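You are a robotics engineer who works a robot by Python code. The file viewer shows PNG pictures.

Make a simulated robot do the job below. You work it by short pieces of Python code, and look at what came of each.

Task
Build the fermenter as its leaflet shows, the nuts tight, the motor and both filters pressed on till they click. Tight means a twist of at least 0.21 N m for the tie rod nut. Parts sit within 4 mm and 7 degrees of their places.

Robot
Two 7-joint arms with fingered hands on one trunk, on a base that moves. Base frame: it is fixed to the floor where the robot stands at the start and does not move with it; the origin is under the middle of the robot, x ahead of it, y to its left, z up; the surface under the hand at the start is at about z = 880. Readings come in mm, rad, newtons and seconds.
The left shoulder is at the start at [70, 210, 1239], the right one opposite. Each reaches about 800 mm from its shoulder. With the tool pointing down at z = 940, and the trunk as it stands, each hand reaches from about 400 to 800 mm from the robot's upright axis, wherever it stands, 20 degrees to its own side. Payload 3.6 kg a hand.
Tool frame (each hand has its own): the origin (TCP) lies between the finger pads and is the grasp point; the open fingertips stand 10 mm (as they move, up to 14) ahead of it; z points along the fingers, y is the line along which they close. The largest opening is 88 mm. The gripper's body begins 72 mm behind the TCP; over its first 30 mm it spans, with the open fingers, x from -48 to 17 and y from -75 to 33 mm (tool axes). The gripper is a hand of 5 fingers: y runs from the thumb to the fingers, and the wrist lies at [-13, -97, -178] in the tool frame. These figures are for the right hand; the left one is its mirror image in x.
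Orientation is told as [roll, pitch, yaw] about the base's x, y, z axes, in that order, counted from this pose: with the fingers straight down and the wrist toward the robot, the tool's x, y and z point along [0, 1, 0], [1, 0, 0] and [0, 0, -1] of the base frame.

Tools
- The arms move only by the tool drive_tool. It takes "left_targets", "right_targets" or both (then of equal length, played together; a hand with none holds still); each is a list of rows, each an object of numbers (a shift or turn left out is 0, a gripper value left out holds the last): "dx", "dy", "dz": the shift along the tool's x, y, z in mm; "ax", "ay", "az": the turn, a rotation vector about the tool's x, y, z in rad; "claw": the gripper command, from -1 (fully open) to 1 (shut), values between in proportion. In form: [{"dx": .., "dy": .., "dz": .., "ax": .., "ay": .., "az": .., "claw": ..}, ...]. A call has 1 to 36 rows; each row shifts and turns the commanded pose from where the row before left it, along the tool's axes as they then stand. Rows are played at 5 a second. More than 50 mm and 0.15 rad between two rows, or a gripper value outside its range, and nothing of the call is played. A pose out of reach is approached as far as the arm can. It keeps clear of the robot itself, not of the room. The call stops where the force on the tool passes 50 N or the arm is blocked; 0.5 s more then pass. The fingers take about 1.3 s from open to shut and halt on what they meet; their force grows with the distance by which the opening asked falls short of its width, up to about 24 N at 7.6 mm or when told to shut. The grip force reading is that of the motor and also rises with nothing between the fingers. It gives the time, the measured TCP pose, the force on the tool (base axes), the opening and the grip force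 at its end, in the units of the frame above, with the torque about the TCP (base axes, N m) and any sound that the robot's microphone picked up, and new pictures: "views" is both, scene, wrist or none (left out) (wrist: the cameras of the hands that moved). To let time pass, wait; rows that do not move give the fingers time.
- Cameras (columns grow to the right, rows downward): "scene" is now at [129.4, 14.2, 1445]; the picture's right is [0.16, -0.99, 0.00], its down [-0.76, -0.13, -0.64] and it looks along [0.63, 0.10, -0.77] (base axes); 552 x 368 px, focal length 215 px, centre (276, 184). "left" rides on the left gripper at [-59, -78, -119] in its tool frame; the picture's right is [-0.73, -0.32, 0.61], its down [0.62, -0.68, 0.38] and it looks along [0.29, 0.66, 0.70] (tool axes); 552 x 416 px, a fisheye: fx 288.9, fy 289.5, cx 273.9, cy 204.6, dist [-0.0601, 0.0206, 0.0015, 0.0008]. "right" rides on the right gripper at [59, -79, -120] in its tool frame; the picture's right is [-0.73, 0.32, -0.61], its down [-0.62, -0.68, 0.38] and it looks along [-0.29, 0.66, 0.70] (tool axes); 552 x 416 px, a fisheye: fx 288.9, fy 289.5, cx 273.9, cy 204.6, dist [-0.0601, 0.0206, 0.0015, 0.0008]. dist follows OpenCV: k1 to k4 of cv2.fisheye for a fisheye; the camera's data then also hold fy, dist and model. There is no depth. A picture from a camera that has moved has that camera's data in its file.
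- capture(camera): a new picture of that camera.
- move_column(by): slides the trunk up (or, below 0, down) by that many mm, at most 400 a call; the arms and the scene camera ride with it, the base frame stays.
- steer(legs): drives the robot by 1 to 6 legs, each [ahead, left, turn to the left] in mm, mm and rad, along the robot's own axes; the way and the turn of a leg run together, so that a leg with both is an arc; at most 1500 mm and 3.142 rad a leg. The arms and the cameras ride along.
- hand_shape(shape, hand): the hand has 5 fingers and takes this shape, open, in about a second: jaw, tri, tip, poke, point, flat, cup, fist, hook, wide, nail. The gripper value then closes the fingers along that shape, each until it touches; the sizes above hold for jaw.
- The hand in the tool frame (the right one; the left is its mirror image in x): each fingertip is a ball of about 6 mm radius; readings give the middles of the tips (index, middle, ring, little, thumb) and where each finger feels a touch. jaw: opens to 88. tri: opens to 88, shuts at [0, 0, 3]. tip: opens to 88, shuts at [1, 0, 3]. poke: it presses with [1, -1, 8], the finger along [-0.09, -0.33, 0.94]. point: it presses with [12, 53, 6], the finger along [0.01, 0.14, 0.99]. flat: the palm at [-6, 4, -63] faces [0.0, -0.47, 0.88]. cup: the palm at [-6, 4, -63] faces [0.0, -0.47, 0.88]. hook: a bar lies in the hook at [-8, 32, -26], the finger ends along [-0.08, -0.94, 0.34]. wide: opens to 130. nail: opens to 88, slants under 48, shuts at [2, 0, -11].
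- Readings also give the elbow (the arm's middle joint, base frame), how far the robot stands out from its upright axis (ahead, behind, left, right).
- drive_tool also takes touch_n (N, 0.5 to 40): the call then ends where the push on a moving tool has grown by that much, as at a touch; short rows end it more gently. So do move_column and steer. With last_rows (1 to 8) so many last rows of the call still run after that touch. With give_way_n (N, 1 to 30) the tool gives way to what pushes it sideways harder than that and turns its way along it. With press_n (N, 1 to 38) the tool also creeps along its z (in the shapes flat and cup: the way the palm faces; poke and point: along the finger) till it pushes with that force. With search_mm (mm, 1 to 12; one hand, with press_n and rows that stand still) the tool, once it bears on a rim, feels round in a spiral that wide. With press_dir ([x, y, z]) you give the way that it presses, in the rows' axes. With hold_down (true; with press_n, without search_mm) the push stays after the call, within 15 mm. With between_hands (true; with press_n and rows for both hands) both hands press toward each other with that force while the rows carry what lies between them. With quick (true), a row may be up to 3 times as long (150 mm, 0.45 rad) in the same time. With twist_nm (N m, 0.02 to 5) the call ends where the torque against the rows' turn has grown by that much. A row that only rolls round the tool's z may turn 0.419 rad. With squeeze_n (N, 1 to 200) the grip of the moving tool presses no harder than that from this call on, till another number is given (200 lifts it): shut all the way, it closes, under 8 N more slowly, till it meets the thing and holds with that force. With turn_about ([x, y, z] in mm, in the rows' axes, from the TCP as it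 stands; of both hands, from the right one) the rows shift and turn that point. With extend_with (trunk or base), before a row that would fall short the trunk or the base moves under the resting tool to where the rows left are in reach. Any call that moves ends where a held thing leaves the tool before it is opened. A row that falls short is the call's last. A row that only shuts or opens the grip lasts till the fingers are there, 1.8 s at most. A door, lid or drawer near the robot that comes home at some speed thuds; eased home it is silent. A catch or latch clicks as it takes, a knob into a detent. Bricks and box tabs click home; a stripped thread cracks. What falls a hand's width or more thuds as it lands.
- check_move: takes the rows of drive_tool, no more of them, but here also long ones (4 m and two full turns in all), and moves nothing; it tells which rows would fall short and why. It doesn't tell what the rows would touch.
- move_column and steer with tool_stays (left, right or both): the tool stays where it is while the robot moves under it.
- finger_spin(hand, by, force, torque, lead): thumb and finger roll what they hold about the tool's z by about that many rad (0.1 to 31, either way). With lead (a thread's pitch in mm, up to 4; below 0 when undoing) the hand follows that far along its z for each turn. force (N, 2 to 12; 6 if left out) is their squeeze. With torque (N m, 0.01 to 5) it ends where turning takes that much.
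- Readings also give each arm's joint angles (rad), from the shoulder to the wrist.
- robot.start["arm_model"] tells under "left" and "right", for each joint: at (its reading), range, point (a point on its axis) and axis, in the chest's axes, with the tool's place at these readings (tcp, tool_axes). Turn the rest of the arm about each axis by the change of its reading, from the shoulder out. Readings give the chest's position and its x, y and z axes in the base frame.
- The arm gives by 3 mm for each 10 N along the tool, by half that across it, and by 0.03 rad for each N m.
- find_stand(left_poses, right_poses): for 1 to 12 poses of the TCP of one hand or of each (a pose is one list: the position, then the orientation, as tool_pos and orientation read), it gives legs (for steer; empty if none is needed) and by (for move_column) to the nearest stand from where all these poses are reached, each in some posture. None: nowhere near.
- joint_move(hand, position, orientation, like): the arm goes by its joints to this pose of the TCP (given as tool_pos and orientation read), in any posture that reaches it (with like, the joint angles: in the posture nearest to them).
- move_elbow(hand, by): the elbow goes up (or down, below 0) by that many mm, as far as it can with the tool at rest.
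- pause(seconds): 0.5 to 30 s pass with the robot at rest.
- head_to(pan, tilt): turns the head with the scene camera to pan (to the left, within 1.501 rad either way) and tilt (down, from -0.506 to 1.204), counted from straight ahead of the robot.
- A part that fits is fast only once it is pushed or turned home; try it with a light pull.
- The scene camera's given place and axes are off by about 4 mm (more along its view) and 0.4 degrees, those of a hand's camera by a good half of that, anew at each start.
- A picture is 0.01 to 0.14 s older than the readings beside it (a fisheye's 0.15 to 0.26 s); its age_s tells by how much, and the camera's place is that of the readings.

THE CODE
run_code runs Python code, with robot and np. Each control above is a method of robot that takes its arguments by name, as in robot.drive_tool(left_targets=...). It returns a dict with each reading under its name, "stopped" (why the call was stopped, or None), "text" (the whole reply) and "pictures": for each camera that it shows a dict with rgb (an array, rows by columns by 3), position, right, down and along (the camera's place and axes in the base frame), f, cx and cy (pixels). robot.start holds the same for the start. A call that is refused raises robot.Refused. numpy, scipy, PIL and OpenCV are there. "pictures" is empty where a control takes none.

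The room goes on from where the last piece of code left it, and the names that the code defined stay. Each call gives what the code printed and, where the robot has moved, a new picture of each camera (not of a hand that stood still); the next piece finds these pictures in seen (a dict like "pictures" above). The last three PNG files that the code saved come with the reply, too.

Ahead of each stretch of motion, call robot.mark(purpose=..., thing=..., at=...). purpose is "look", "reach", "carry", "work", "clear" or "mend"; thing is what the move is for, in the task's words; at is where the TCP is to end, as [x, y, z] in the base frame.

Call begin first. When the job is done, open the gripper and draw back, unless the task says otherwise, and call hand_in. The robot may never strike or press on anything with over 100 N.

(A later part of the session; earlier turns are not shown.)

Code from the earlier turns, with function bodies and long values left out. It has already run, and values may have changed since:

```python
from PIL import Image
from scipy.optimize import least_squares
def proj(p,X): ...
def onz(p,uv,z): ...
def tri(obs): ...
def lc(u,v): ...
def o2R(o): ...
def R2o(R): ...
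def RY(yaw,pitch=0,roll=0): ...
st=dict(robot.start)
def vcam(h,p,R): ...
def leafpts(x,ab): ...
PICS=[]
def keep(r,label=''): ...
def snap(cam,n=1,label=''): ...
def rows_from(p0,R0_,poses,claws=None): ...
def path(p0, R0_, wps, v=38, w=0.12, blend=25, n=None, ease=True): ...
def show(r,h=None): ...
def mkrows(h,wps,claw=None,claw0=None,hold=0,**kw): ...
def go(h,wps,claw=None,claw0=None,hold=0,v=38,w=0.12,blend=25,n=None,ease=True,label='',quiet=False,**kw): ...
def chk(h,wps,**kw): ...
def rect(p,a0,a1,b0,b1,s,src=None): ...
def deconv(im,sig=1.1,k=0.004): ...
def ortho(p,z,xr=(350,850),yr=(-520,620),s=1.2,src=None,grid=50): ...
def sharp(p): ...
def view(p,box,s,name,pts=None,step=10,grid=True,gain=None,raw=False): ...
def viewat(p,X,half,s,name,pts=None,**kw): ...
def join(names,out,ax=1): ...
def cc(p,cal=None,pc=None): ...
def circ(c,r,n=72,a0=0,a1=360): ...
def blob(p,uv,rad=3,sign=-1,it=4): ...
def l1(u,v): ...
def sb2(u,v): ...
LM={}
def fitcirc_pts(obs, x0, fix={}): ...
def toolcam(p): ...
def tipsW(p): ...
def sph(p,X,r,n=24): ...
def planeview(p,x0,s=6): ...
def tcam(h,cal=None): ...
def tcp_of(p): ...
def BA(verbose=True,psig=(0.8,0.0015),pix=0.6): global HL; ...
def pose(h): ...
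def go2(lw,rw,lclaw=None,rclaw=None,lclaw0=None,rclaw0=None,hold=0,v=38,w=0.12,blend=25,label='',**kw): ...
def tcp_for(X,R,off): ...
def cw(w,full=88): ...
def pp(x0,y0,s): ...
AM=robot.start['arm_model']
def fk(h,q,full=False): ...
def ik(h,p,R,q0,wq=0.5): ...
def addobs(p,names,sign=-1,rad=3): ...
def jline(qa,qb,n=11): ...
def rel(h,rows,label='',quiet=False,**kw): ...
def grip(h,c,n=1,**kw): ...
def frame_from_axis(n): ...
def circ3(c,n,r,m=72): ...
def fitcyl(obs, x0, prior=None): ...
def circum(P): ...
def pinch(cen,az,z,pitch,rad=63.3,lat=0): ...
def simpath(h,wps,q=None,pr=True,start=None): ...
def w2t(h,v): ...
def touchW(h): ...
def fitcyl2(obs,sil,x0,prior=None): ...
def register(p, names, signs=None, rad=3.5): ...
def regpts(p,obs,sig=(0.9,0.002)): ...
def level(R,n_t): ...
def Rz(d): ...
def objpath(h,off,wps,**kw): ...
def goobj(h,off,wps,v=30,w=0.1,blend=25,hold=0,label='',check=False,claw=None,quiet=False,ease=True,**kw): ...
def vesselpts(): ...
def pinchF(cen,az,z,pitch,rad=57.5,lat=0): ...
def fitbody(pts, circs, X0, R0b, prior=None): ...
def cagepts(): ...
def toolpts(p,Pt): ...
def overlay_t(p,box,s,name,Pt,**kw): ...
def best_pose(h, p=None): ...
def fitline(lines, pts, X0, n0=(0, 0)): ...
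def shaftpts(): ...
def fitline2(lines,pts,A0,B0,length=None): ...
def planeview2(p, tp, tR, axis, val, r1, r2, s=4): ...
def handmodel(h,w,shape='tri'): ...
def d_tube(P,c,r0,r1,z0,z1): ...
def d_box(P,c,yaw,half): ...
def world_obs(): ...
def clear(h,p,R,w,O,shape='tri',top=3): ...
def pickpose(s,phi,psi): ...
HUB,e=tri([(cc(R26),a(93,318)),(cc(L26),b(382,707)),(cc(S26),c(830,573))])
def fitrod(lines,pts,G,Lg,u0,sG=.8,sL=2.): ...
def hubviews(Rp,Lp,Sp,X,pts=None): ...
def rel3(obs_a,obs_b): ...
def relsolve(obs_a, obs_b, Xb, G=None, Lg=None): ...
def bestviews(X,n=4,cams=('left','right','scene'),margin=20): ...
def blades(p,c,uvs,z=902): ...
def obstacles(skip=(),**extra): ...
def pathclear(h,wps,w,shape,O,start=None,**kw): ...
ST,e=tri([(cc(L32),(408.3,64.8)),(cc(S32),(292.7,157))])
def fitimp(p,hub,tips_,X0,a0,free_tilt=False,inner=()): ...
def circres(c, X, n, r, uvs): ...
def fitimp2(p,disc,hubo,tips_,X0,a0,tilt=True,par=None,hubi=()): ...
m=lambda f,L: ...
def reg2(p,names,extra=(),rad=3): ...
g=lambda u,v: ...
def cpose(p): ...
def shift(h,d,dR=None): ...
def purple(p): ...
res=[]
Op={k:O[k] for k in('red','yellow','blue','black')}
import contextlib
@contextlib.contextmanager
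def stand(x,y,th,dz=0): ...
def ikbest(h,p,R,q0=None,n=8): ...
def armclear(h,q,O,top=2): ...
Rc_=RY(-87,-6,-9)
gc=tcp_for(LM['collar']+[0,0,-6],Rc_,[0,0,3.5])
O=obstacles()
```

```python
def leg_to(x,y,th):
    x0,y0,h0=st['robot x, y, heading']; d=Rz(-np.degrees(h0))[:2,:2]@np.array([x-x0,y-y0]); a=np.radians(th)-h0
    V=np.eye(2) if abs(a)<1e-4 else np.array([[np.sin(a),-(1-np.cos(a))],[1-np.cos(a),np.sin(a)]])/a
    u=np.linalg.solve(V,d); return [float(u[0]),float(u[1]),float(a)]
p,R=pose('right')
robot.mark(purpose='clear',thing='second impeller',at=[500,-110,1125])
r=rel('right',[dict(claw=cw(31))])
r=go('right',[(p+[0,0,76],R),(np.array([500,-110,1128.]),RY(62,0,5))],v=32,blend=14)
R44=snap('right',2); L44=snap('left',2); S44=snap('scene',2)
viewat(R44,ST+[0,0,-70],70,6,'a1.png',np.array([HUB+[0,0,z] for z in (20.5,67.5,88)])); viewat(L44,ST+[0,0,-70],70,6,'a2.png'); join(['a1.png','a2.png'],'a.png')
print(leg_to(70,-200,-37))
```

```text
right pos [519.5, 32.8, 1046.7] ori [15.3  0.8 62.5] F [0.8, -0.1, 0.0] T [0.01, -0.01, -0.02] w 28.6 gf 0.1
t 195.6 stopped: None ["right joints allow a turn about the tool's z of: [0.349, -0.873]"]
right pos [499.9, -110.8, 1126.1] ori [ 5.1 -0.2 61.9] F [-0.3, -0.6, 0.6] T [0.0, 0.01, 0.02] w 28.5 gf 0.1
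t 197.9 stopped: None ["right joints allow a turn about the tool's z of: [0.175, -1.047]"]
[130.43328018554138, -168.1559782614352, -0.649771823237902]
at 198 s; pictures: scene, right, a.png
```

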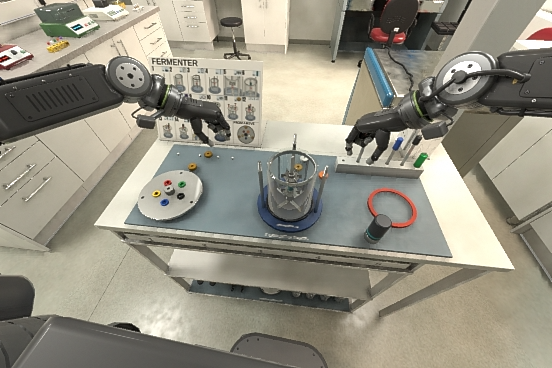

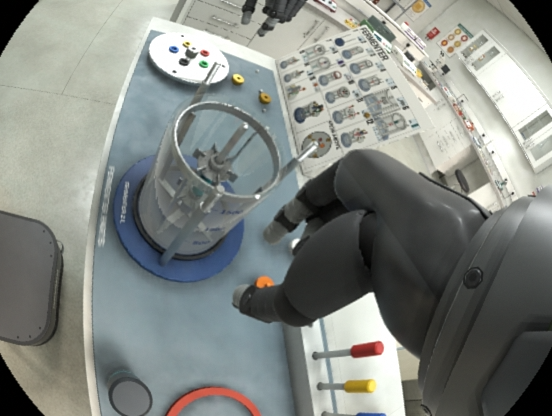

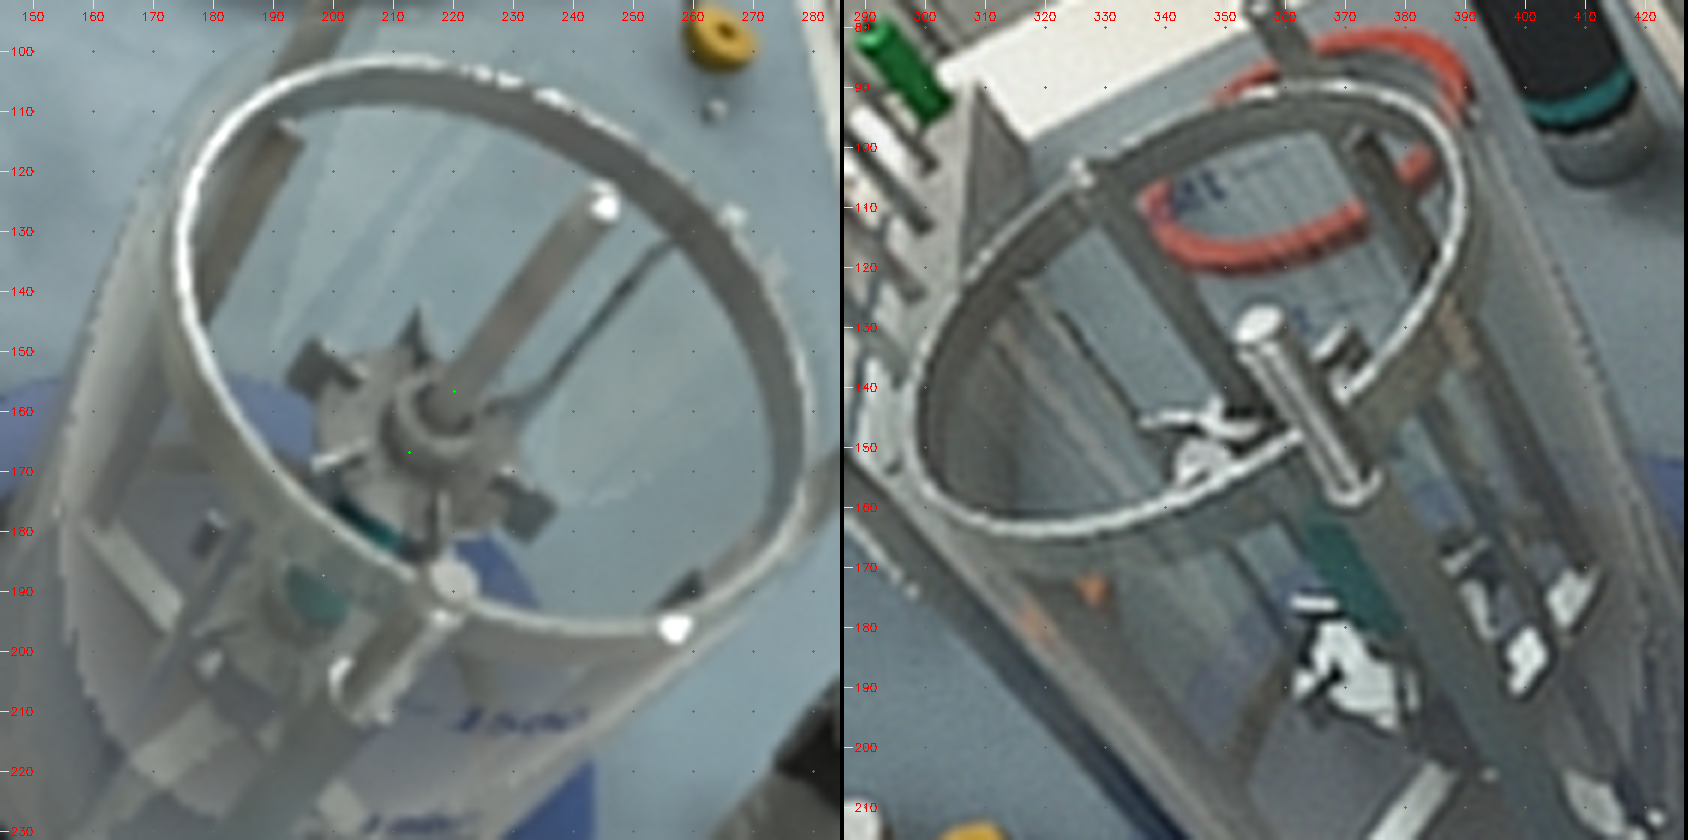

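```python
robot.mark(purpose='reach',thing='purple collar',at=gc.tolist())
r=keep(robot.move_column(by=70)); show(r)
r=keep(robot.steer(legs=[leg_to(70,-200,-37)])); show(r); print(r['robot x, y, heading'],r['chest position'],r['left_joint angles'],r['left_elbow'],r['head pan, tilt'])
L45=snap('left',2); S45=snap('scene',2)
Image.fromarray(S45['rgb']).resize((1380,920),Image.LANCZOS).save('a.png')
```

```text
left pos [520.0, 216.4, 1178.5] ori [ -3.2 -12.1 -61.7] F [-0.2, 0.6, 0.2] T [0.01, -0.04, 0.01] w 29.5 gf 0.0
right pos [500.4, -112.9, 1196.1] ori [ 5.2 -0.1 61.9] F [-0.2, 0.4, 0.1] T [-0.04, 0.0, 0.02] w 28.5 gf 0.0
t 199.4 stopped: None []
left pos [610.5, -338.0, 1179.0] ori [ -3.2 -12.2 -98.9] F [0.0, 0.0, 0.3] T [-0.01, 0.01, -0.06] w 29.5 gf 0.0
right pos [399.6, -588.1, 1196.9] ori [ 5.3 -0.2 24.6] F [-0.6, 0.4, 0.2] T [-0.02, 0.02, -0.02] w 28.5 gf 0.1
t 202.1 stopped: None []
[70.8, -194.8, -0.649] [70.0, -197.2, 1308.9] [1.869, 1.157, -1.871, 1.768, 2.244, -0.824, -0.71] [525.4, 59.0, 1346.2] [0.164, 0.871]
at 202 s; pictures: scene, right, left, a.png
```

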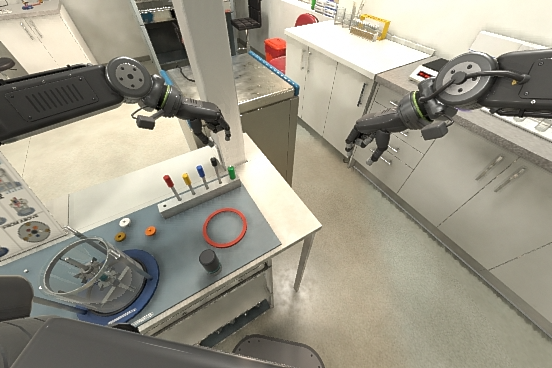

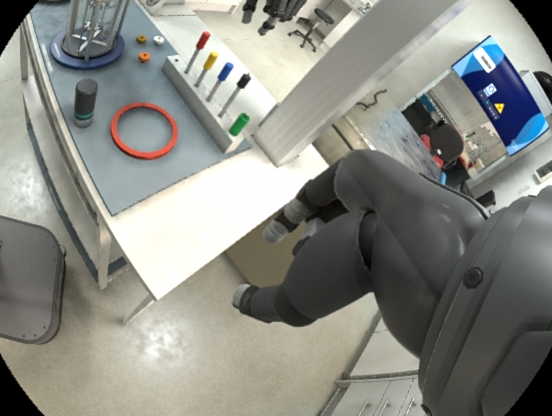

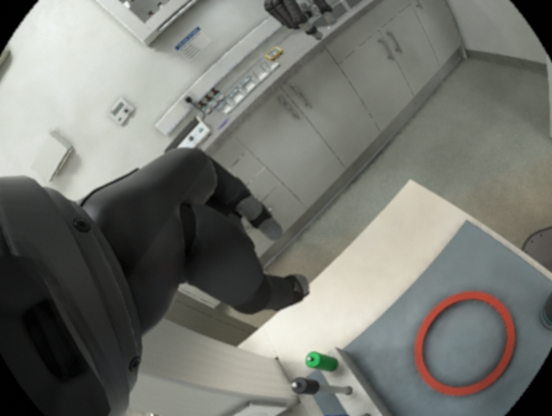

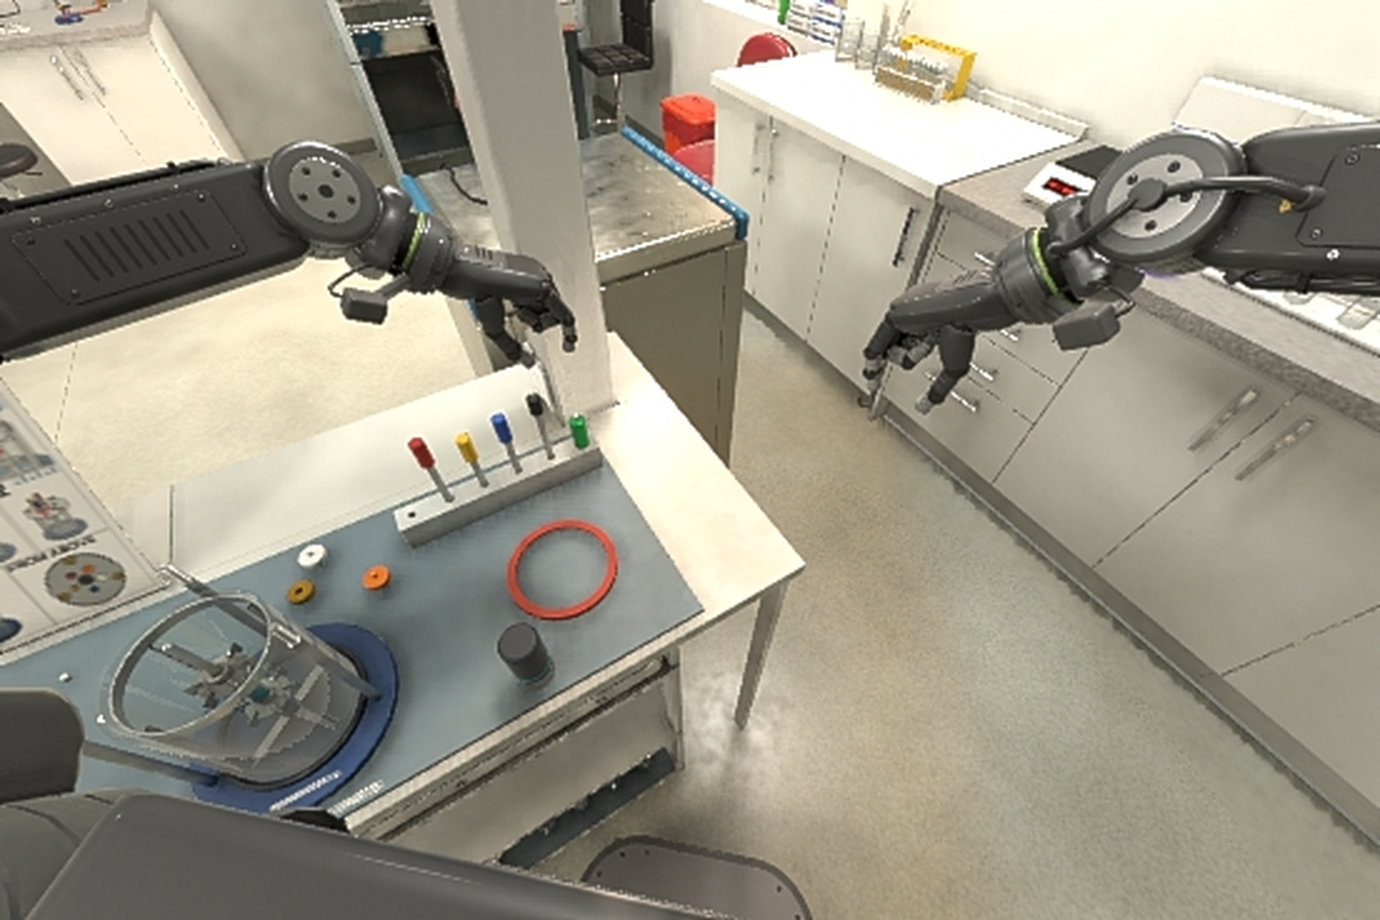

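```python
for k in ('nut1','white','orange'): print(k,np.array(blob(S45,proj(cc(S45),LM[k])[0],2.5))-proj(cc(S45),LM[k])[0])
wps=[(gc+[-10,0,205],Rc_),(gc+[0,0,150],Rc_)]
O=obstacles(); pathclear('left',wps,30,'tip',O); q=simpath('left',wps); print(armclear('left',q,O)); chk('left',wps+[(gc,Rc_)])
r=go('left',wps,v=32,blend=20,hold=1); print(r['left_joint angles'],r['left_elbow'])
L46=snap('left',3); S46=snap('scene',2)
pts=np.array([LM[k] for k in ['collar','red top','yellow top','blue top','red hole','yellow hole','blue hole','rackBLtop','rackFLtop']])
view(L46,(220,190,460,410),5,'a.png',pts)
```

```text
nut1 [-0.05 -0.18]
white [ 0.66 -0.07]
orange [0.36 0.15]
   red (24.8, 31, [736, -211, 1050], [-2, -28, -12])
   yellow (30.4, 31, [736, -211, 1050], [-3, 21, 2])
   blue (34.9, 31, [736, -211, 1050], [-5, 31, -6])
   black (67.1, 31, [736, -211, 1050], [-5, 34, -15])
   post (74.0, 9, [657, -287, 1150], [36, 20, -70])
[ 726. -211. 1105.] [ 1.7   1.22 -1.9   1.3   2.41 -1.04 -1.03] 0.0 0.0 elbow [ 524.   71. 1318.] cam [ 682. -122. 1224.]
[ 736. -211. 1050.] [ 1.56  1.16 -1.89  1.18  2.5  -0.99 -1.18] 0.0 0.0 elbow [ 532.   53. 1298.] cam [ 692. -122. 1169.]
[(124.5, 'rod far top'), (146.0, 'red')]
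every row is in reach
left fingertips at the last pose, as now bent (base frame): [[738.0, -230.0, 901.0], [750.0, -202.0, 940.0], [764.0, -198.0, 944.0], [774.0, -196.0, 948.0], [736.0, -189.0, 898.0]]
left pos [737.9, -209.9, 1052.5] ori [ -8.9  -6.1 -87.1] F [0.1, -0.2, 0.3] T [0.0, -0.01, 0.0] w 29.5 gf 0.1
t 205.2 stopped: None ["left joints allow a turn about the tool's z of: [0.524, -2.793]"]
[1.539, 1.168, -1.848, 1.197, 2.466, -0.993, -1.162] [529.8, 56.9, 1298.1]
at 205 s; pictures: scene, left, a.png
```

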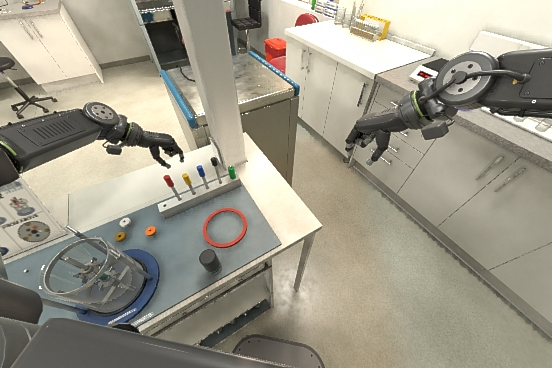

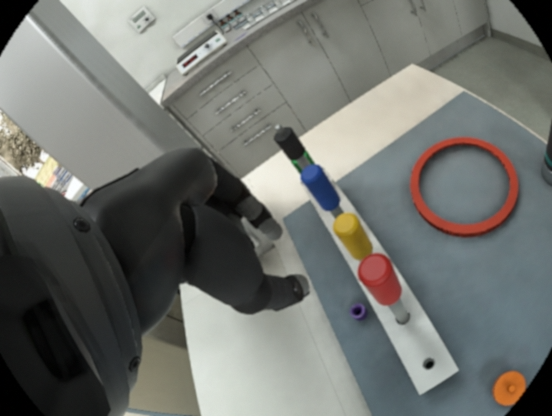

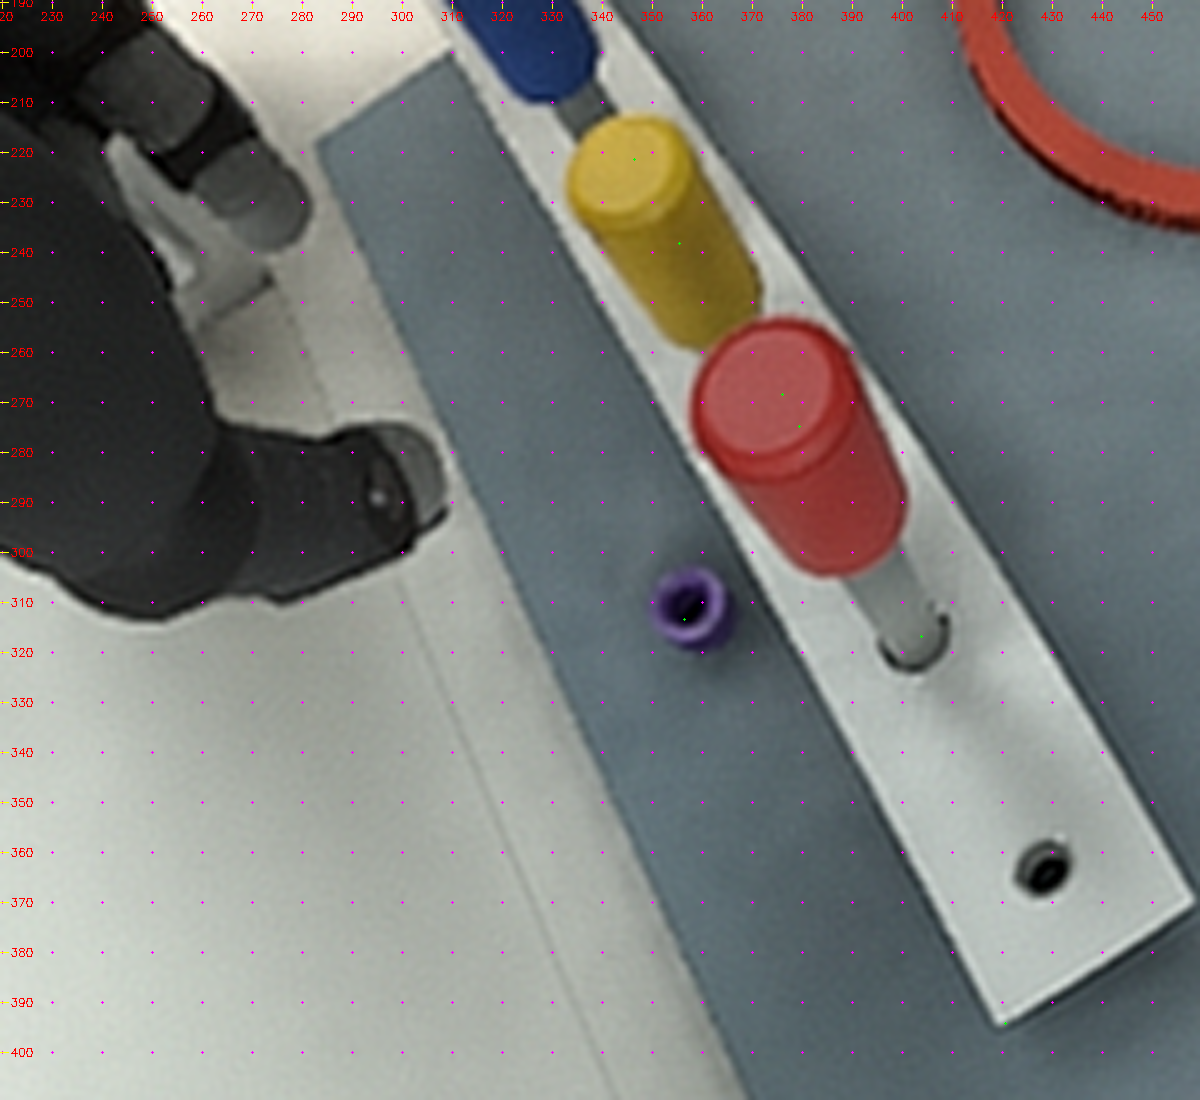

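```python
reg2(L46,[],[('shaft hole',(428.3,363.2)),('rackBLtop',(419.8,394.8)),('rackFLtop',(458.4,369.8)),('red hole',(402.3,317.3)),('orange',blob(L46,proj(cc(L46),LM['orange'])[0],3))])
cl=cc(L46)
X,e=tri([(cl,(357.2,310.3)),(cc(PICS[13]),(533,35.8)),(cc(PICS[12]),(517.8,99))]); print(X,e)
for z in (899,901,903): print(z,onz(cl,(357.2,310.3),z),np.linalg.norm(onz(cl,(350,310.5),z)-onz(cl,(364.6,310),z)))
print('red',onz(cl,(374,267),1047.4),'yellow',onz(cl,(344.8,222.6),1028.8), 'rack back',onz(cl,(365,290),934),onz(cl,(330,235),934))
viewat(L46,X,15,30,'a1.png',np.vstack([circ(X,8,16),circ([X[0],X[1],886],8,16)])); view(L46,(400,125,530,250),7,'a2.png'); join(['a1.png','a2.png'],'a.png')
print(cpose(L46)[0],pose('left')[0])
```

```text
reg left [ 0.99 -0.12 -0.02] [0.08 0.11 0.1 ] res [ 0.3  0.1 -0.5 -0.2  2.5 -0.5  0.2 -0.1 -1.2  2.9]
[ 734.28 -211.96  902.93] [[-1.5, 2.2], [1.6, 0.8], [0.2, -0.4]]
899 [ 732.61 -214.8   899.  ] 15.60610137745399
901 [ 732.32 -214.07  901.  ] 15.49308539695968
903 [ 732.03 -213.33  903.  ] 15.380069416465254
red [ 694.74 -175.85 1047.4 ] yellow [ 697.46 -222.53 1028.8 ] rack back [ 713.56 -215.85  934.  ] [ 720.38 -289.73  934.  ]
[ 736.87 -209.95 1050.36] [ 737.9 -209.9 1052.5]
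at 205 s; pictures: a.png
```

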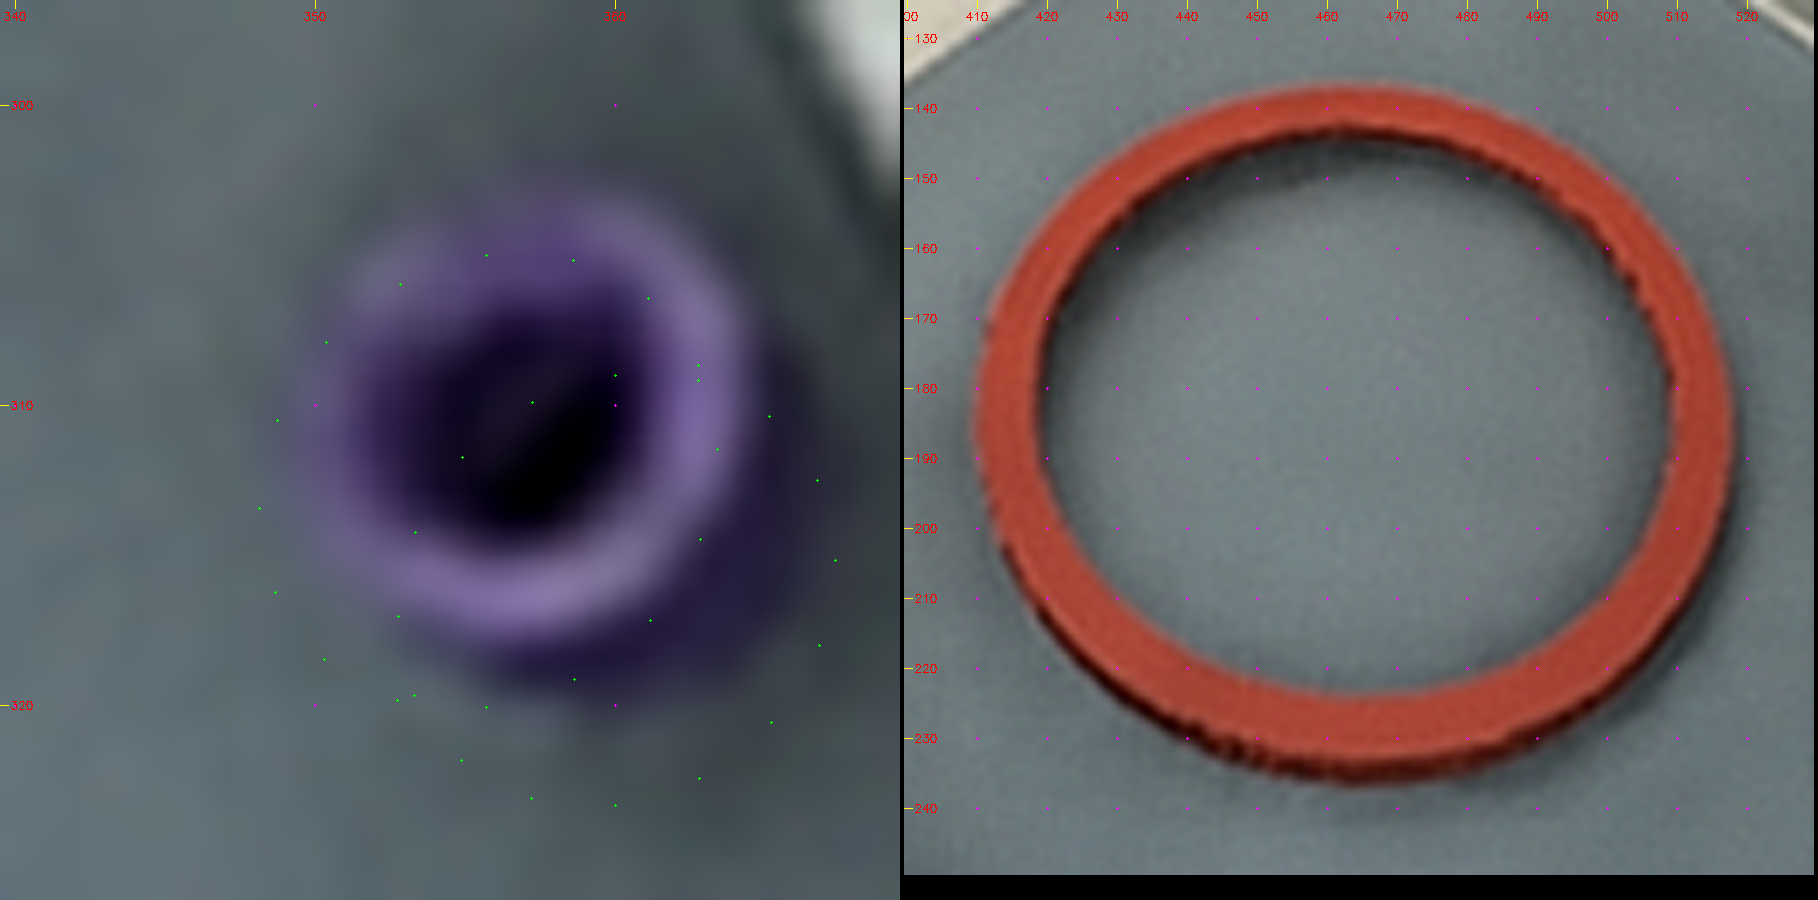

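```python
LM['collar']=np.array([732.2,-213.4,902.5])
pl,Rl=cpose(L46); Rc2=RY(-86,-4,-11)
gcc=tcp_for([732.2,-213.4,896.5],Rc2,[0,0,3.3]); off=pose('left')[0]-pl
O=obstacles(); O['rack']=lambda P:d_box(P,[697.3,-246.5,910],3.8,[18.7,140,24])
print(clear('left',gcc,Rc2,27,O,'tip',5))
q=np.array(st['left_joint angles'])
for dz in (100,50,0): q,e,ea=ikbest('left',gcc+[0,0,dz],Rc2,q)
print(q,e,armclear('left',q,O))
wps=[(gcc+off+[2,0,90],Rc2),(gcc+off+[0,0,30],Rc2)]
r=go('left',wps,v=22,claw=cw(27),hold=1); print(r['left_joint angles'],r['left_elbow'])
L47=snap('left',3); S47=snap('scene',2)
view(L47,(236,205,366,335),8,'a.png',np.array([LM['collar']]))
```

```text
[(4.4, 'mat', [0, -20, 2]), (8.5, 'rack', [-5, 30, -6]), (16.8, 'red', [-5, -30, -43]), (20.1, 'yellow', [-8, 20, -70]), (22.7, 'blue', [-6, 38, -28])]
[ 1.14  0.9  -1.77  0.77  2.68 -0.95 -1.48] 1.459517737376214e-11 [(46.3, 'red'), (50.1, 'rod far top')]
left pos [733.3, -214.1, 931.2] ori [-11.1  -3.9 -86. ] F [0.4, 0.2, -0.2] T [0.02, 0.03, 0.01] w 27.3 gf 0.0
t 207.0 stopped: None ["left joints allow a turn about the tool's z of: [0.349, -0.524]"]
[1.161, 0.995, -1.655, 0.935, 2.505, -0.948, -1.332] [533.6, 17.6, 1231.8]
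at 207 s; pictures: scene, left, a.png
```

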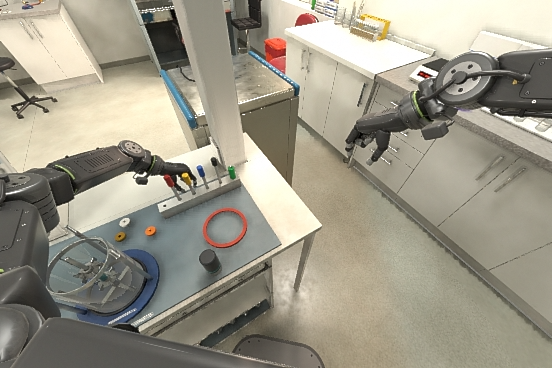

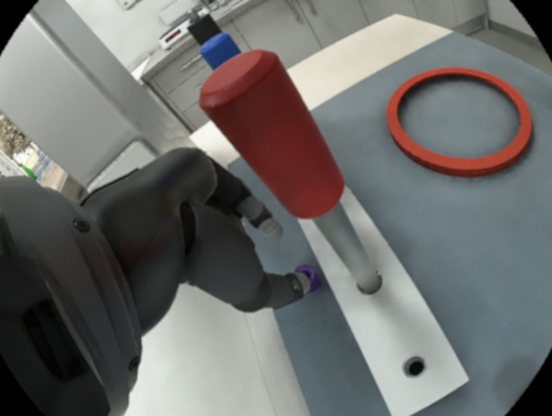

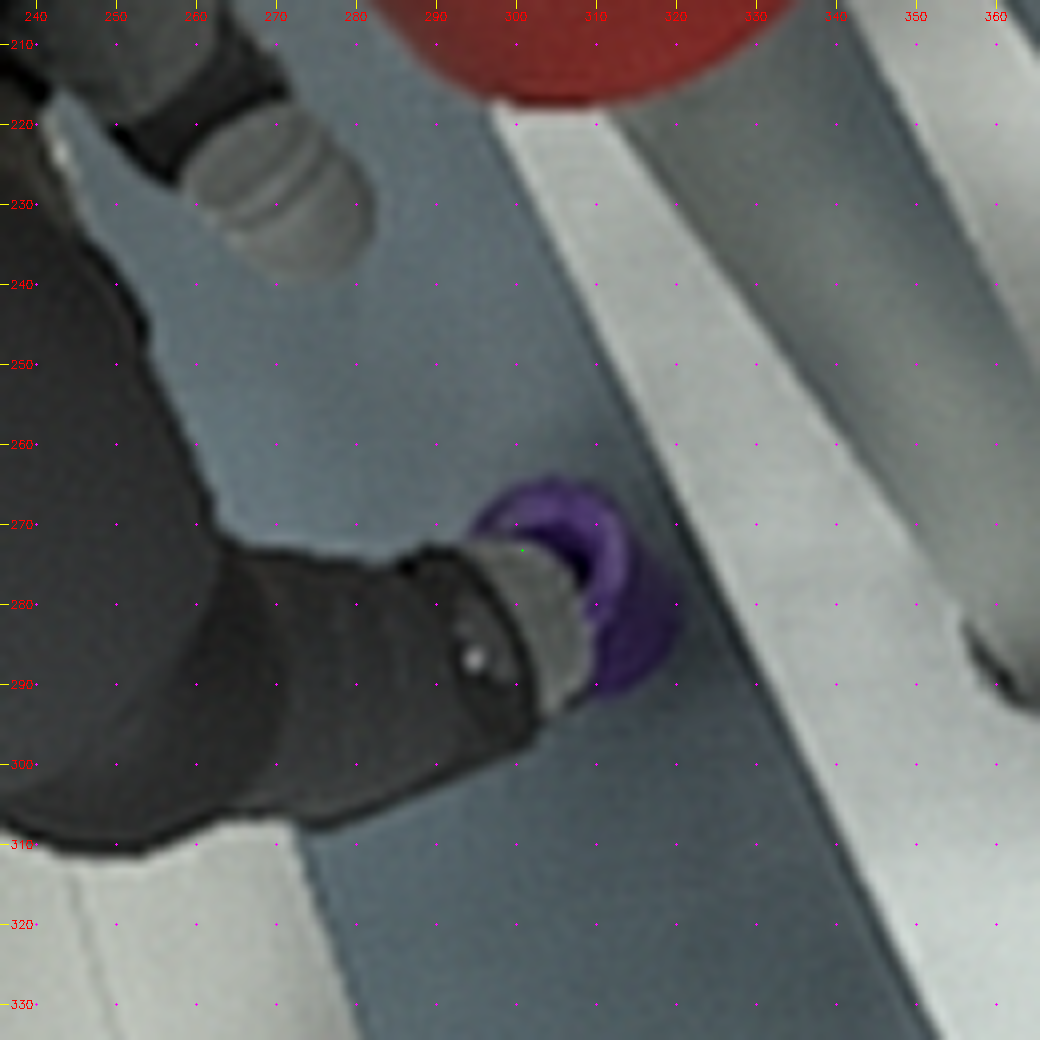

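```python
view(L47,(340,260,480,416),6,'a.png',np.array([LM[k] for k in('shaft hole','rackFLtop','red hole')]))
f47=pp(236,205,8); cl=cc(L47)
top_=m(f47,[(472,535),(500,498),(550,477),(595,490),(622,525),(629,560),(618,605)]); bot_=m(f47,[(665,585),(680,620),(665,665),(635,690),(600,697)])
for z in (899,901,903):
    f=least_squares(lambda x:circres(cl,np.array([x[0],x[1],z]),np.array([0,0,1.]),7.9,top_),[732,-213]); print(z,f.x.round(1),f.fun.round(1))
f=least_squares(lambda x:circres(cl,np.array([x[0],x[1],886]),np.array([0,0,1.]),7.9,bot_),[732,-213]); print('bottom',f.x.round(1),f.fun.round(1))
print(cpose(L47)[0],pose('left')[0])
```

```text
899 [ 732.1 -213. ] [-0.5  0.2  0.5 -0.1 -0.4 -0.2  0.3]
901 [ 731.7 -211.8] [-0.7  0.1  0.5 -0.  -0.4 -0.3  0.2]
903 [ 731.3 -210.6] [-0.8  0.1  0.5  0.  -0.4 -0.3  0. ]
bottom [ 732.7 -213. ] [-1.   0.4  0.7  0.2 -1. ]
[ 731.76 -212.91  932.43] [ 733.3 -214.1  931.2]
at 207 s; pictures: a.png
```

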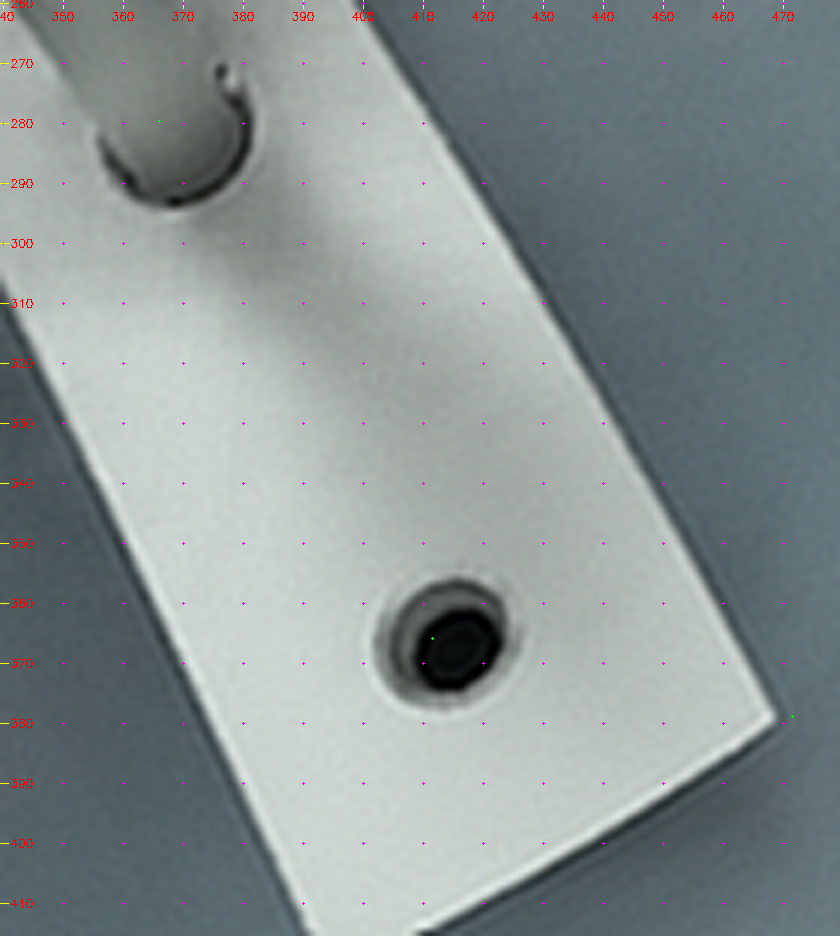

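```python
pl,Rl=cpose(L47); d=np.array([732.3,-213.0,895.2])-(pl+Rl@np.array([0,0,3.3])); print(d)
r=go('left',[shift('left',d*[1,1,.4]),shift('left',d)],v=5,touch_n=2.5,ease=False,blend=3); print(r.get('left_touch'))
L48=snap('left',2); view(L48,(236,205,346,315),8,'a.png')
```

```text
[  1.16   0.17 -34.  ]
left pos [733.5, -211.8, 900.0] ori [-11.   -3.8 -86. ] F [0.1, 0.9, 0.0] T [0.02, 0.01, 0.01] w 28.3 gf 0.1
t 209.3 stopped: stopped in row 7 (left hand): the force on the tool changed by as much as was asked; the commanded pose now lies on the row's line, as far along as the tool got ["left joints allow a turn about the tool's z of: [0.175, -0.524]", "stopped in row 7 (left hand): the force on the tool changed by as much as was asked; the commanded pose now lies on the row's line, as far along as the tool got"]
[None, None, None, None, [4.4, -22.7, 9.6]]
at 209 s; pictures: scene, left, a.png
```

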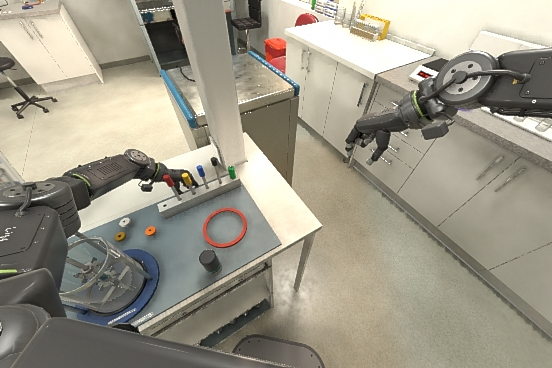

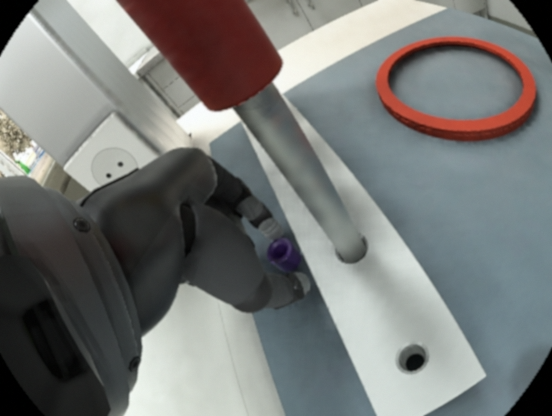

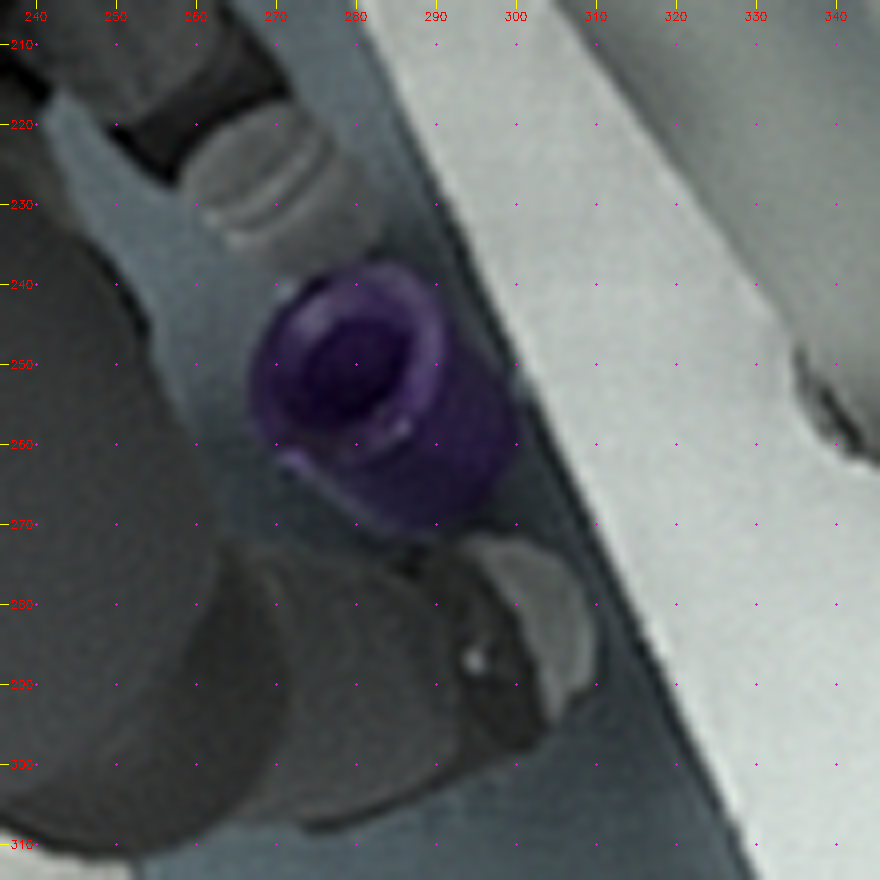

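```python
f48=pp(236,205,8); cl=cc(L48); pl,Rl=cpose(L48)
top_=m(f48,[(250,385),(265,325),(310,280),(370,260),(420,278),(445,330),(435,400),(400,445),(350,465),(290,445)]); bot_=m(f48,[(505,385),(515,420),(500,480),(460,525),(415,540)])
def fitsleeve(cl,top_,bot_,X0,r=7.9,n=(0,0,1.),Lg=None,tilt=False):
    def f(x):
        nn=np.array(n)+(np.array([x[4],x[5],0]) if tilt else 0); nn=nn/np.linalg.norm(nn)
        return np.r_[circres(cl,x[:3],nn,r,top_),circres(cl,x[:3]-nn*x[3],nn,r,bot_),(x[3]-(Lg or 15))*(5 if Lg else .01),x[4:]*.5]
    s=least_squares(f,np.r_[X0,Lg or 15,0,0]); nn=np.array(n)+(np.array([s.x[4],s.x[5],0]) if tilt else 0); print(s.x.round(2),s.fun.std().round(2)); return s.x[:3],s.x[3],nn/np.linalg.norm(nn)
Xc,Lc,_=fitsleeve(cl,top_,bot_,[732,-212,903]); print(pl, Rl.T@(Xc-[0,0,5]-pl), st['left_fingertips'])
```

```text
[ 733.29 -213.44  902.35   12.82    0.      0.  ] 0.7
[ 733.95 -212.12  899.14] [-0.38  1.15  1.98] [[0.3, 19.9, 3.1], [6.8, -2.9, -40.2], [20.9, -6.4, -47.8], [29.9, -7.1, -51.6], [-0.5, -20.2, 2.4]]
at 209 s; pictures: none, as the robot has not moved
```

```python
up=pose('left')[1][2]
r=rel('left',[dict(dx=up[0]*1.1,dy=up[1]*1.1+1.5,dz=up[2]*1.1),dict(claw=1)],squeeze_n=8); print(r['left_fingertips'],r.get('left_touch'))
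robot.mark(purpose='carry',thing='purple collar',at=[515.5,33.5,1045])
if 9<r['left_grip_width']<18:
    r=go('left',[shift('left',[1,0,20]),shift('left',[4,0,60])],v=14); print(r['left_fingertips'],r.get('left_touch'))
L49=snap('left',2); view(L49,(236,205,346,315),8,'a.png')
```

```text
left pos [734.0, -213.8, 900.2] ori [-10.9  -3.9 -86. ] F [-0.4, -0.5, 0.4] T [0.0, -0.02, -0.04] w 12.4 gf 8.0
t 211.0 stopped: None ["left joints allow a turn about the tool's z of: [0.175, -0.524]"]
[[-0.9, 10.2, 2.9], [7.6, -2.9, -45.2], [21.5, -4.8, -49.8], [30.6, -6.5, -55.1], [-0.6, -12.6, 1.8]] [[-0.4, 5.9, 2.9], None, None, None, [-0.9, -8.4, 2.0]]
left pos [737.4, -214.2, 960.2] ori [-10.9  -3.8 -86.1] F [-0.2, 0.1, 0.4] T [0.0, -0.03, -0.03] w 11.7 gf 7.9
t 212.6 stopped: None ["left joints allow a turn about the tool's z of: [0.349, -0.524]"]
[[-1.3, 8.7, 2.2], [6.6, -2.0, -49.2], [20.5, -3.1, -54.6], [30.2, -5.0, -59.1], [-0.6, -12.6, 1.8]] [[-1.2, 6.5, 2.9], None, None, None, [0.3, -8.8, 2.4]]
at 213 s; pictures: scene, left, a.png
```

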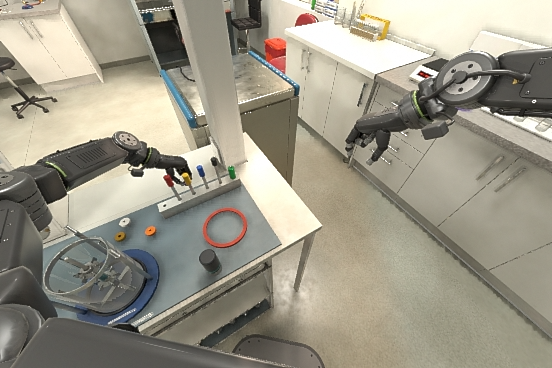

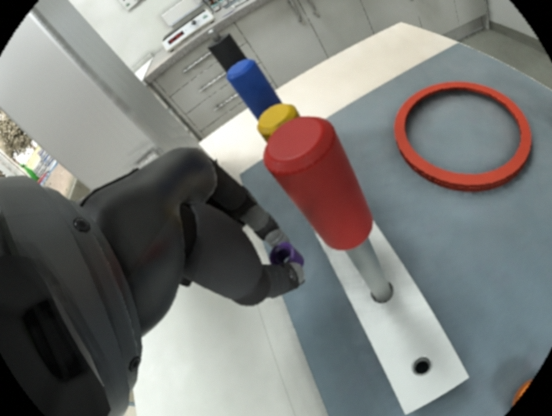

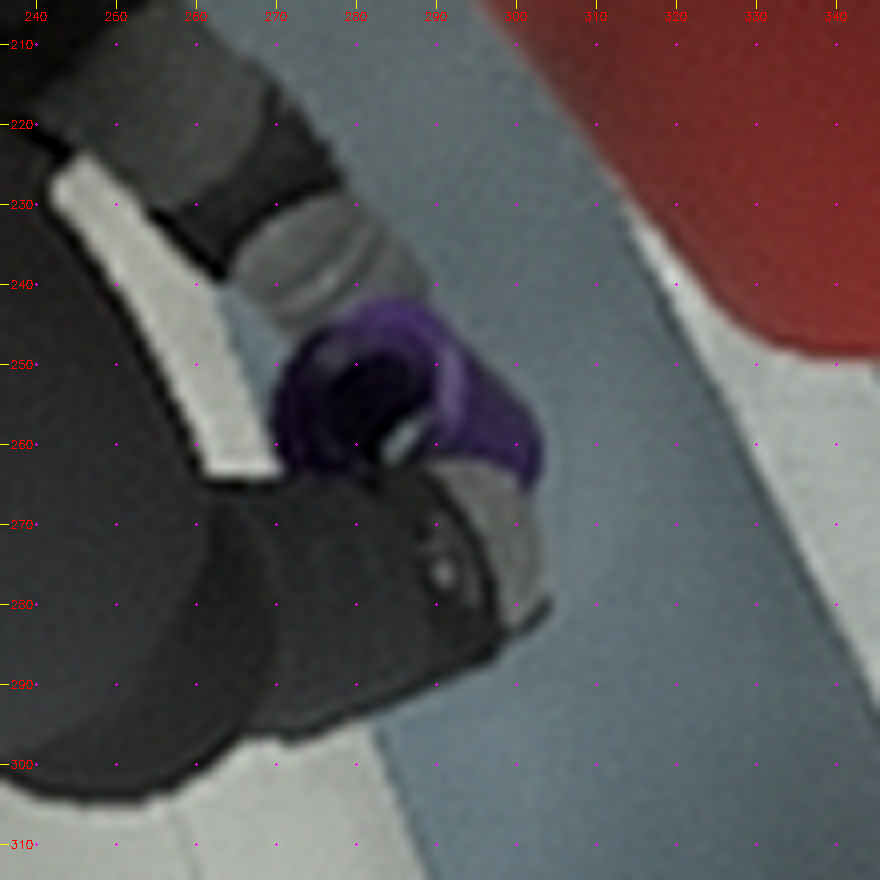

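```python
p,R=pose('left')
r=go('left',[(p+[3,0,110],R),(np.array([700,-205,1135.]),R)],v=30,blend=20)
r=keep(robot.steer(legs=[leg_to(45,0,0)])); show(r); print(r['robot x, y, heading'],r['chest position'],r['left_joint angles'],r['left_elbow'])
L50=snap('left',3); S50=snap('scene',3); R50=snap('right',3)
for k in ('nut1','white','orange','nut2','nut3','plate hub'): print(k,(np.array(blob(S50,proj(cc(S50),LM[k])[0],2.5))-proj(cc(S50),LM[k])[0]).round(1))
view(L50,(256,225,326,295),13,'a.png',gain=0.7)
```

```text
left pos [700.9, -203.9, 1133.6] ori [-10.9  -3.8 -86.1] F [0.7, 0.0, 0.3] T [0.01, -0.03, 0.01] w 11.7 gf 8.3
t 214.6 stopped: None ["left joints allow a turn about the tool's z of: [0.349, -1.571]"]
left pos [542.1, 381.1, 1134.4] ori [-10.9  -3.7 -47.7] F [-1.0, -0.4, 0.7] T [0.01, 0.04, 0.02] w 11.7 gf 7.7
right pos [543.7, -106.0, 1196.1] ori [ 5.3 -0.2 63.1] F [-0.2, -1.4, 0.6] T [0.01, 0.0, -0.02] w 28.5 gf 0.1
t 216.9 stopped: None []
[38.5, -1.1, 0.02] [42.7, -3.1, 1305.9] [1.531, 1.304, -1.536, 1.447, 2.192, -1.157, -0.791] [207.2, 501.4, 1302.9]
nut1 [ 0.4 -0.1]
white [0.6 0.5]
orange [0.5 0.7]
nut2 [ 0.4 -0. ]
nut3 [ 0.6 -0.2]
plate hub [ 0.5 -0.3]
at 217 s; pictures: scene, right, left, a.png
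```

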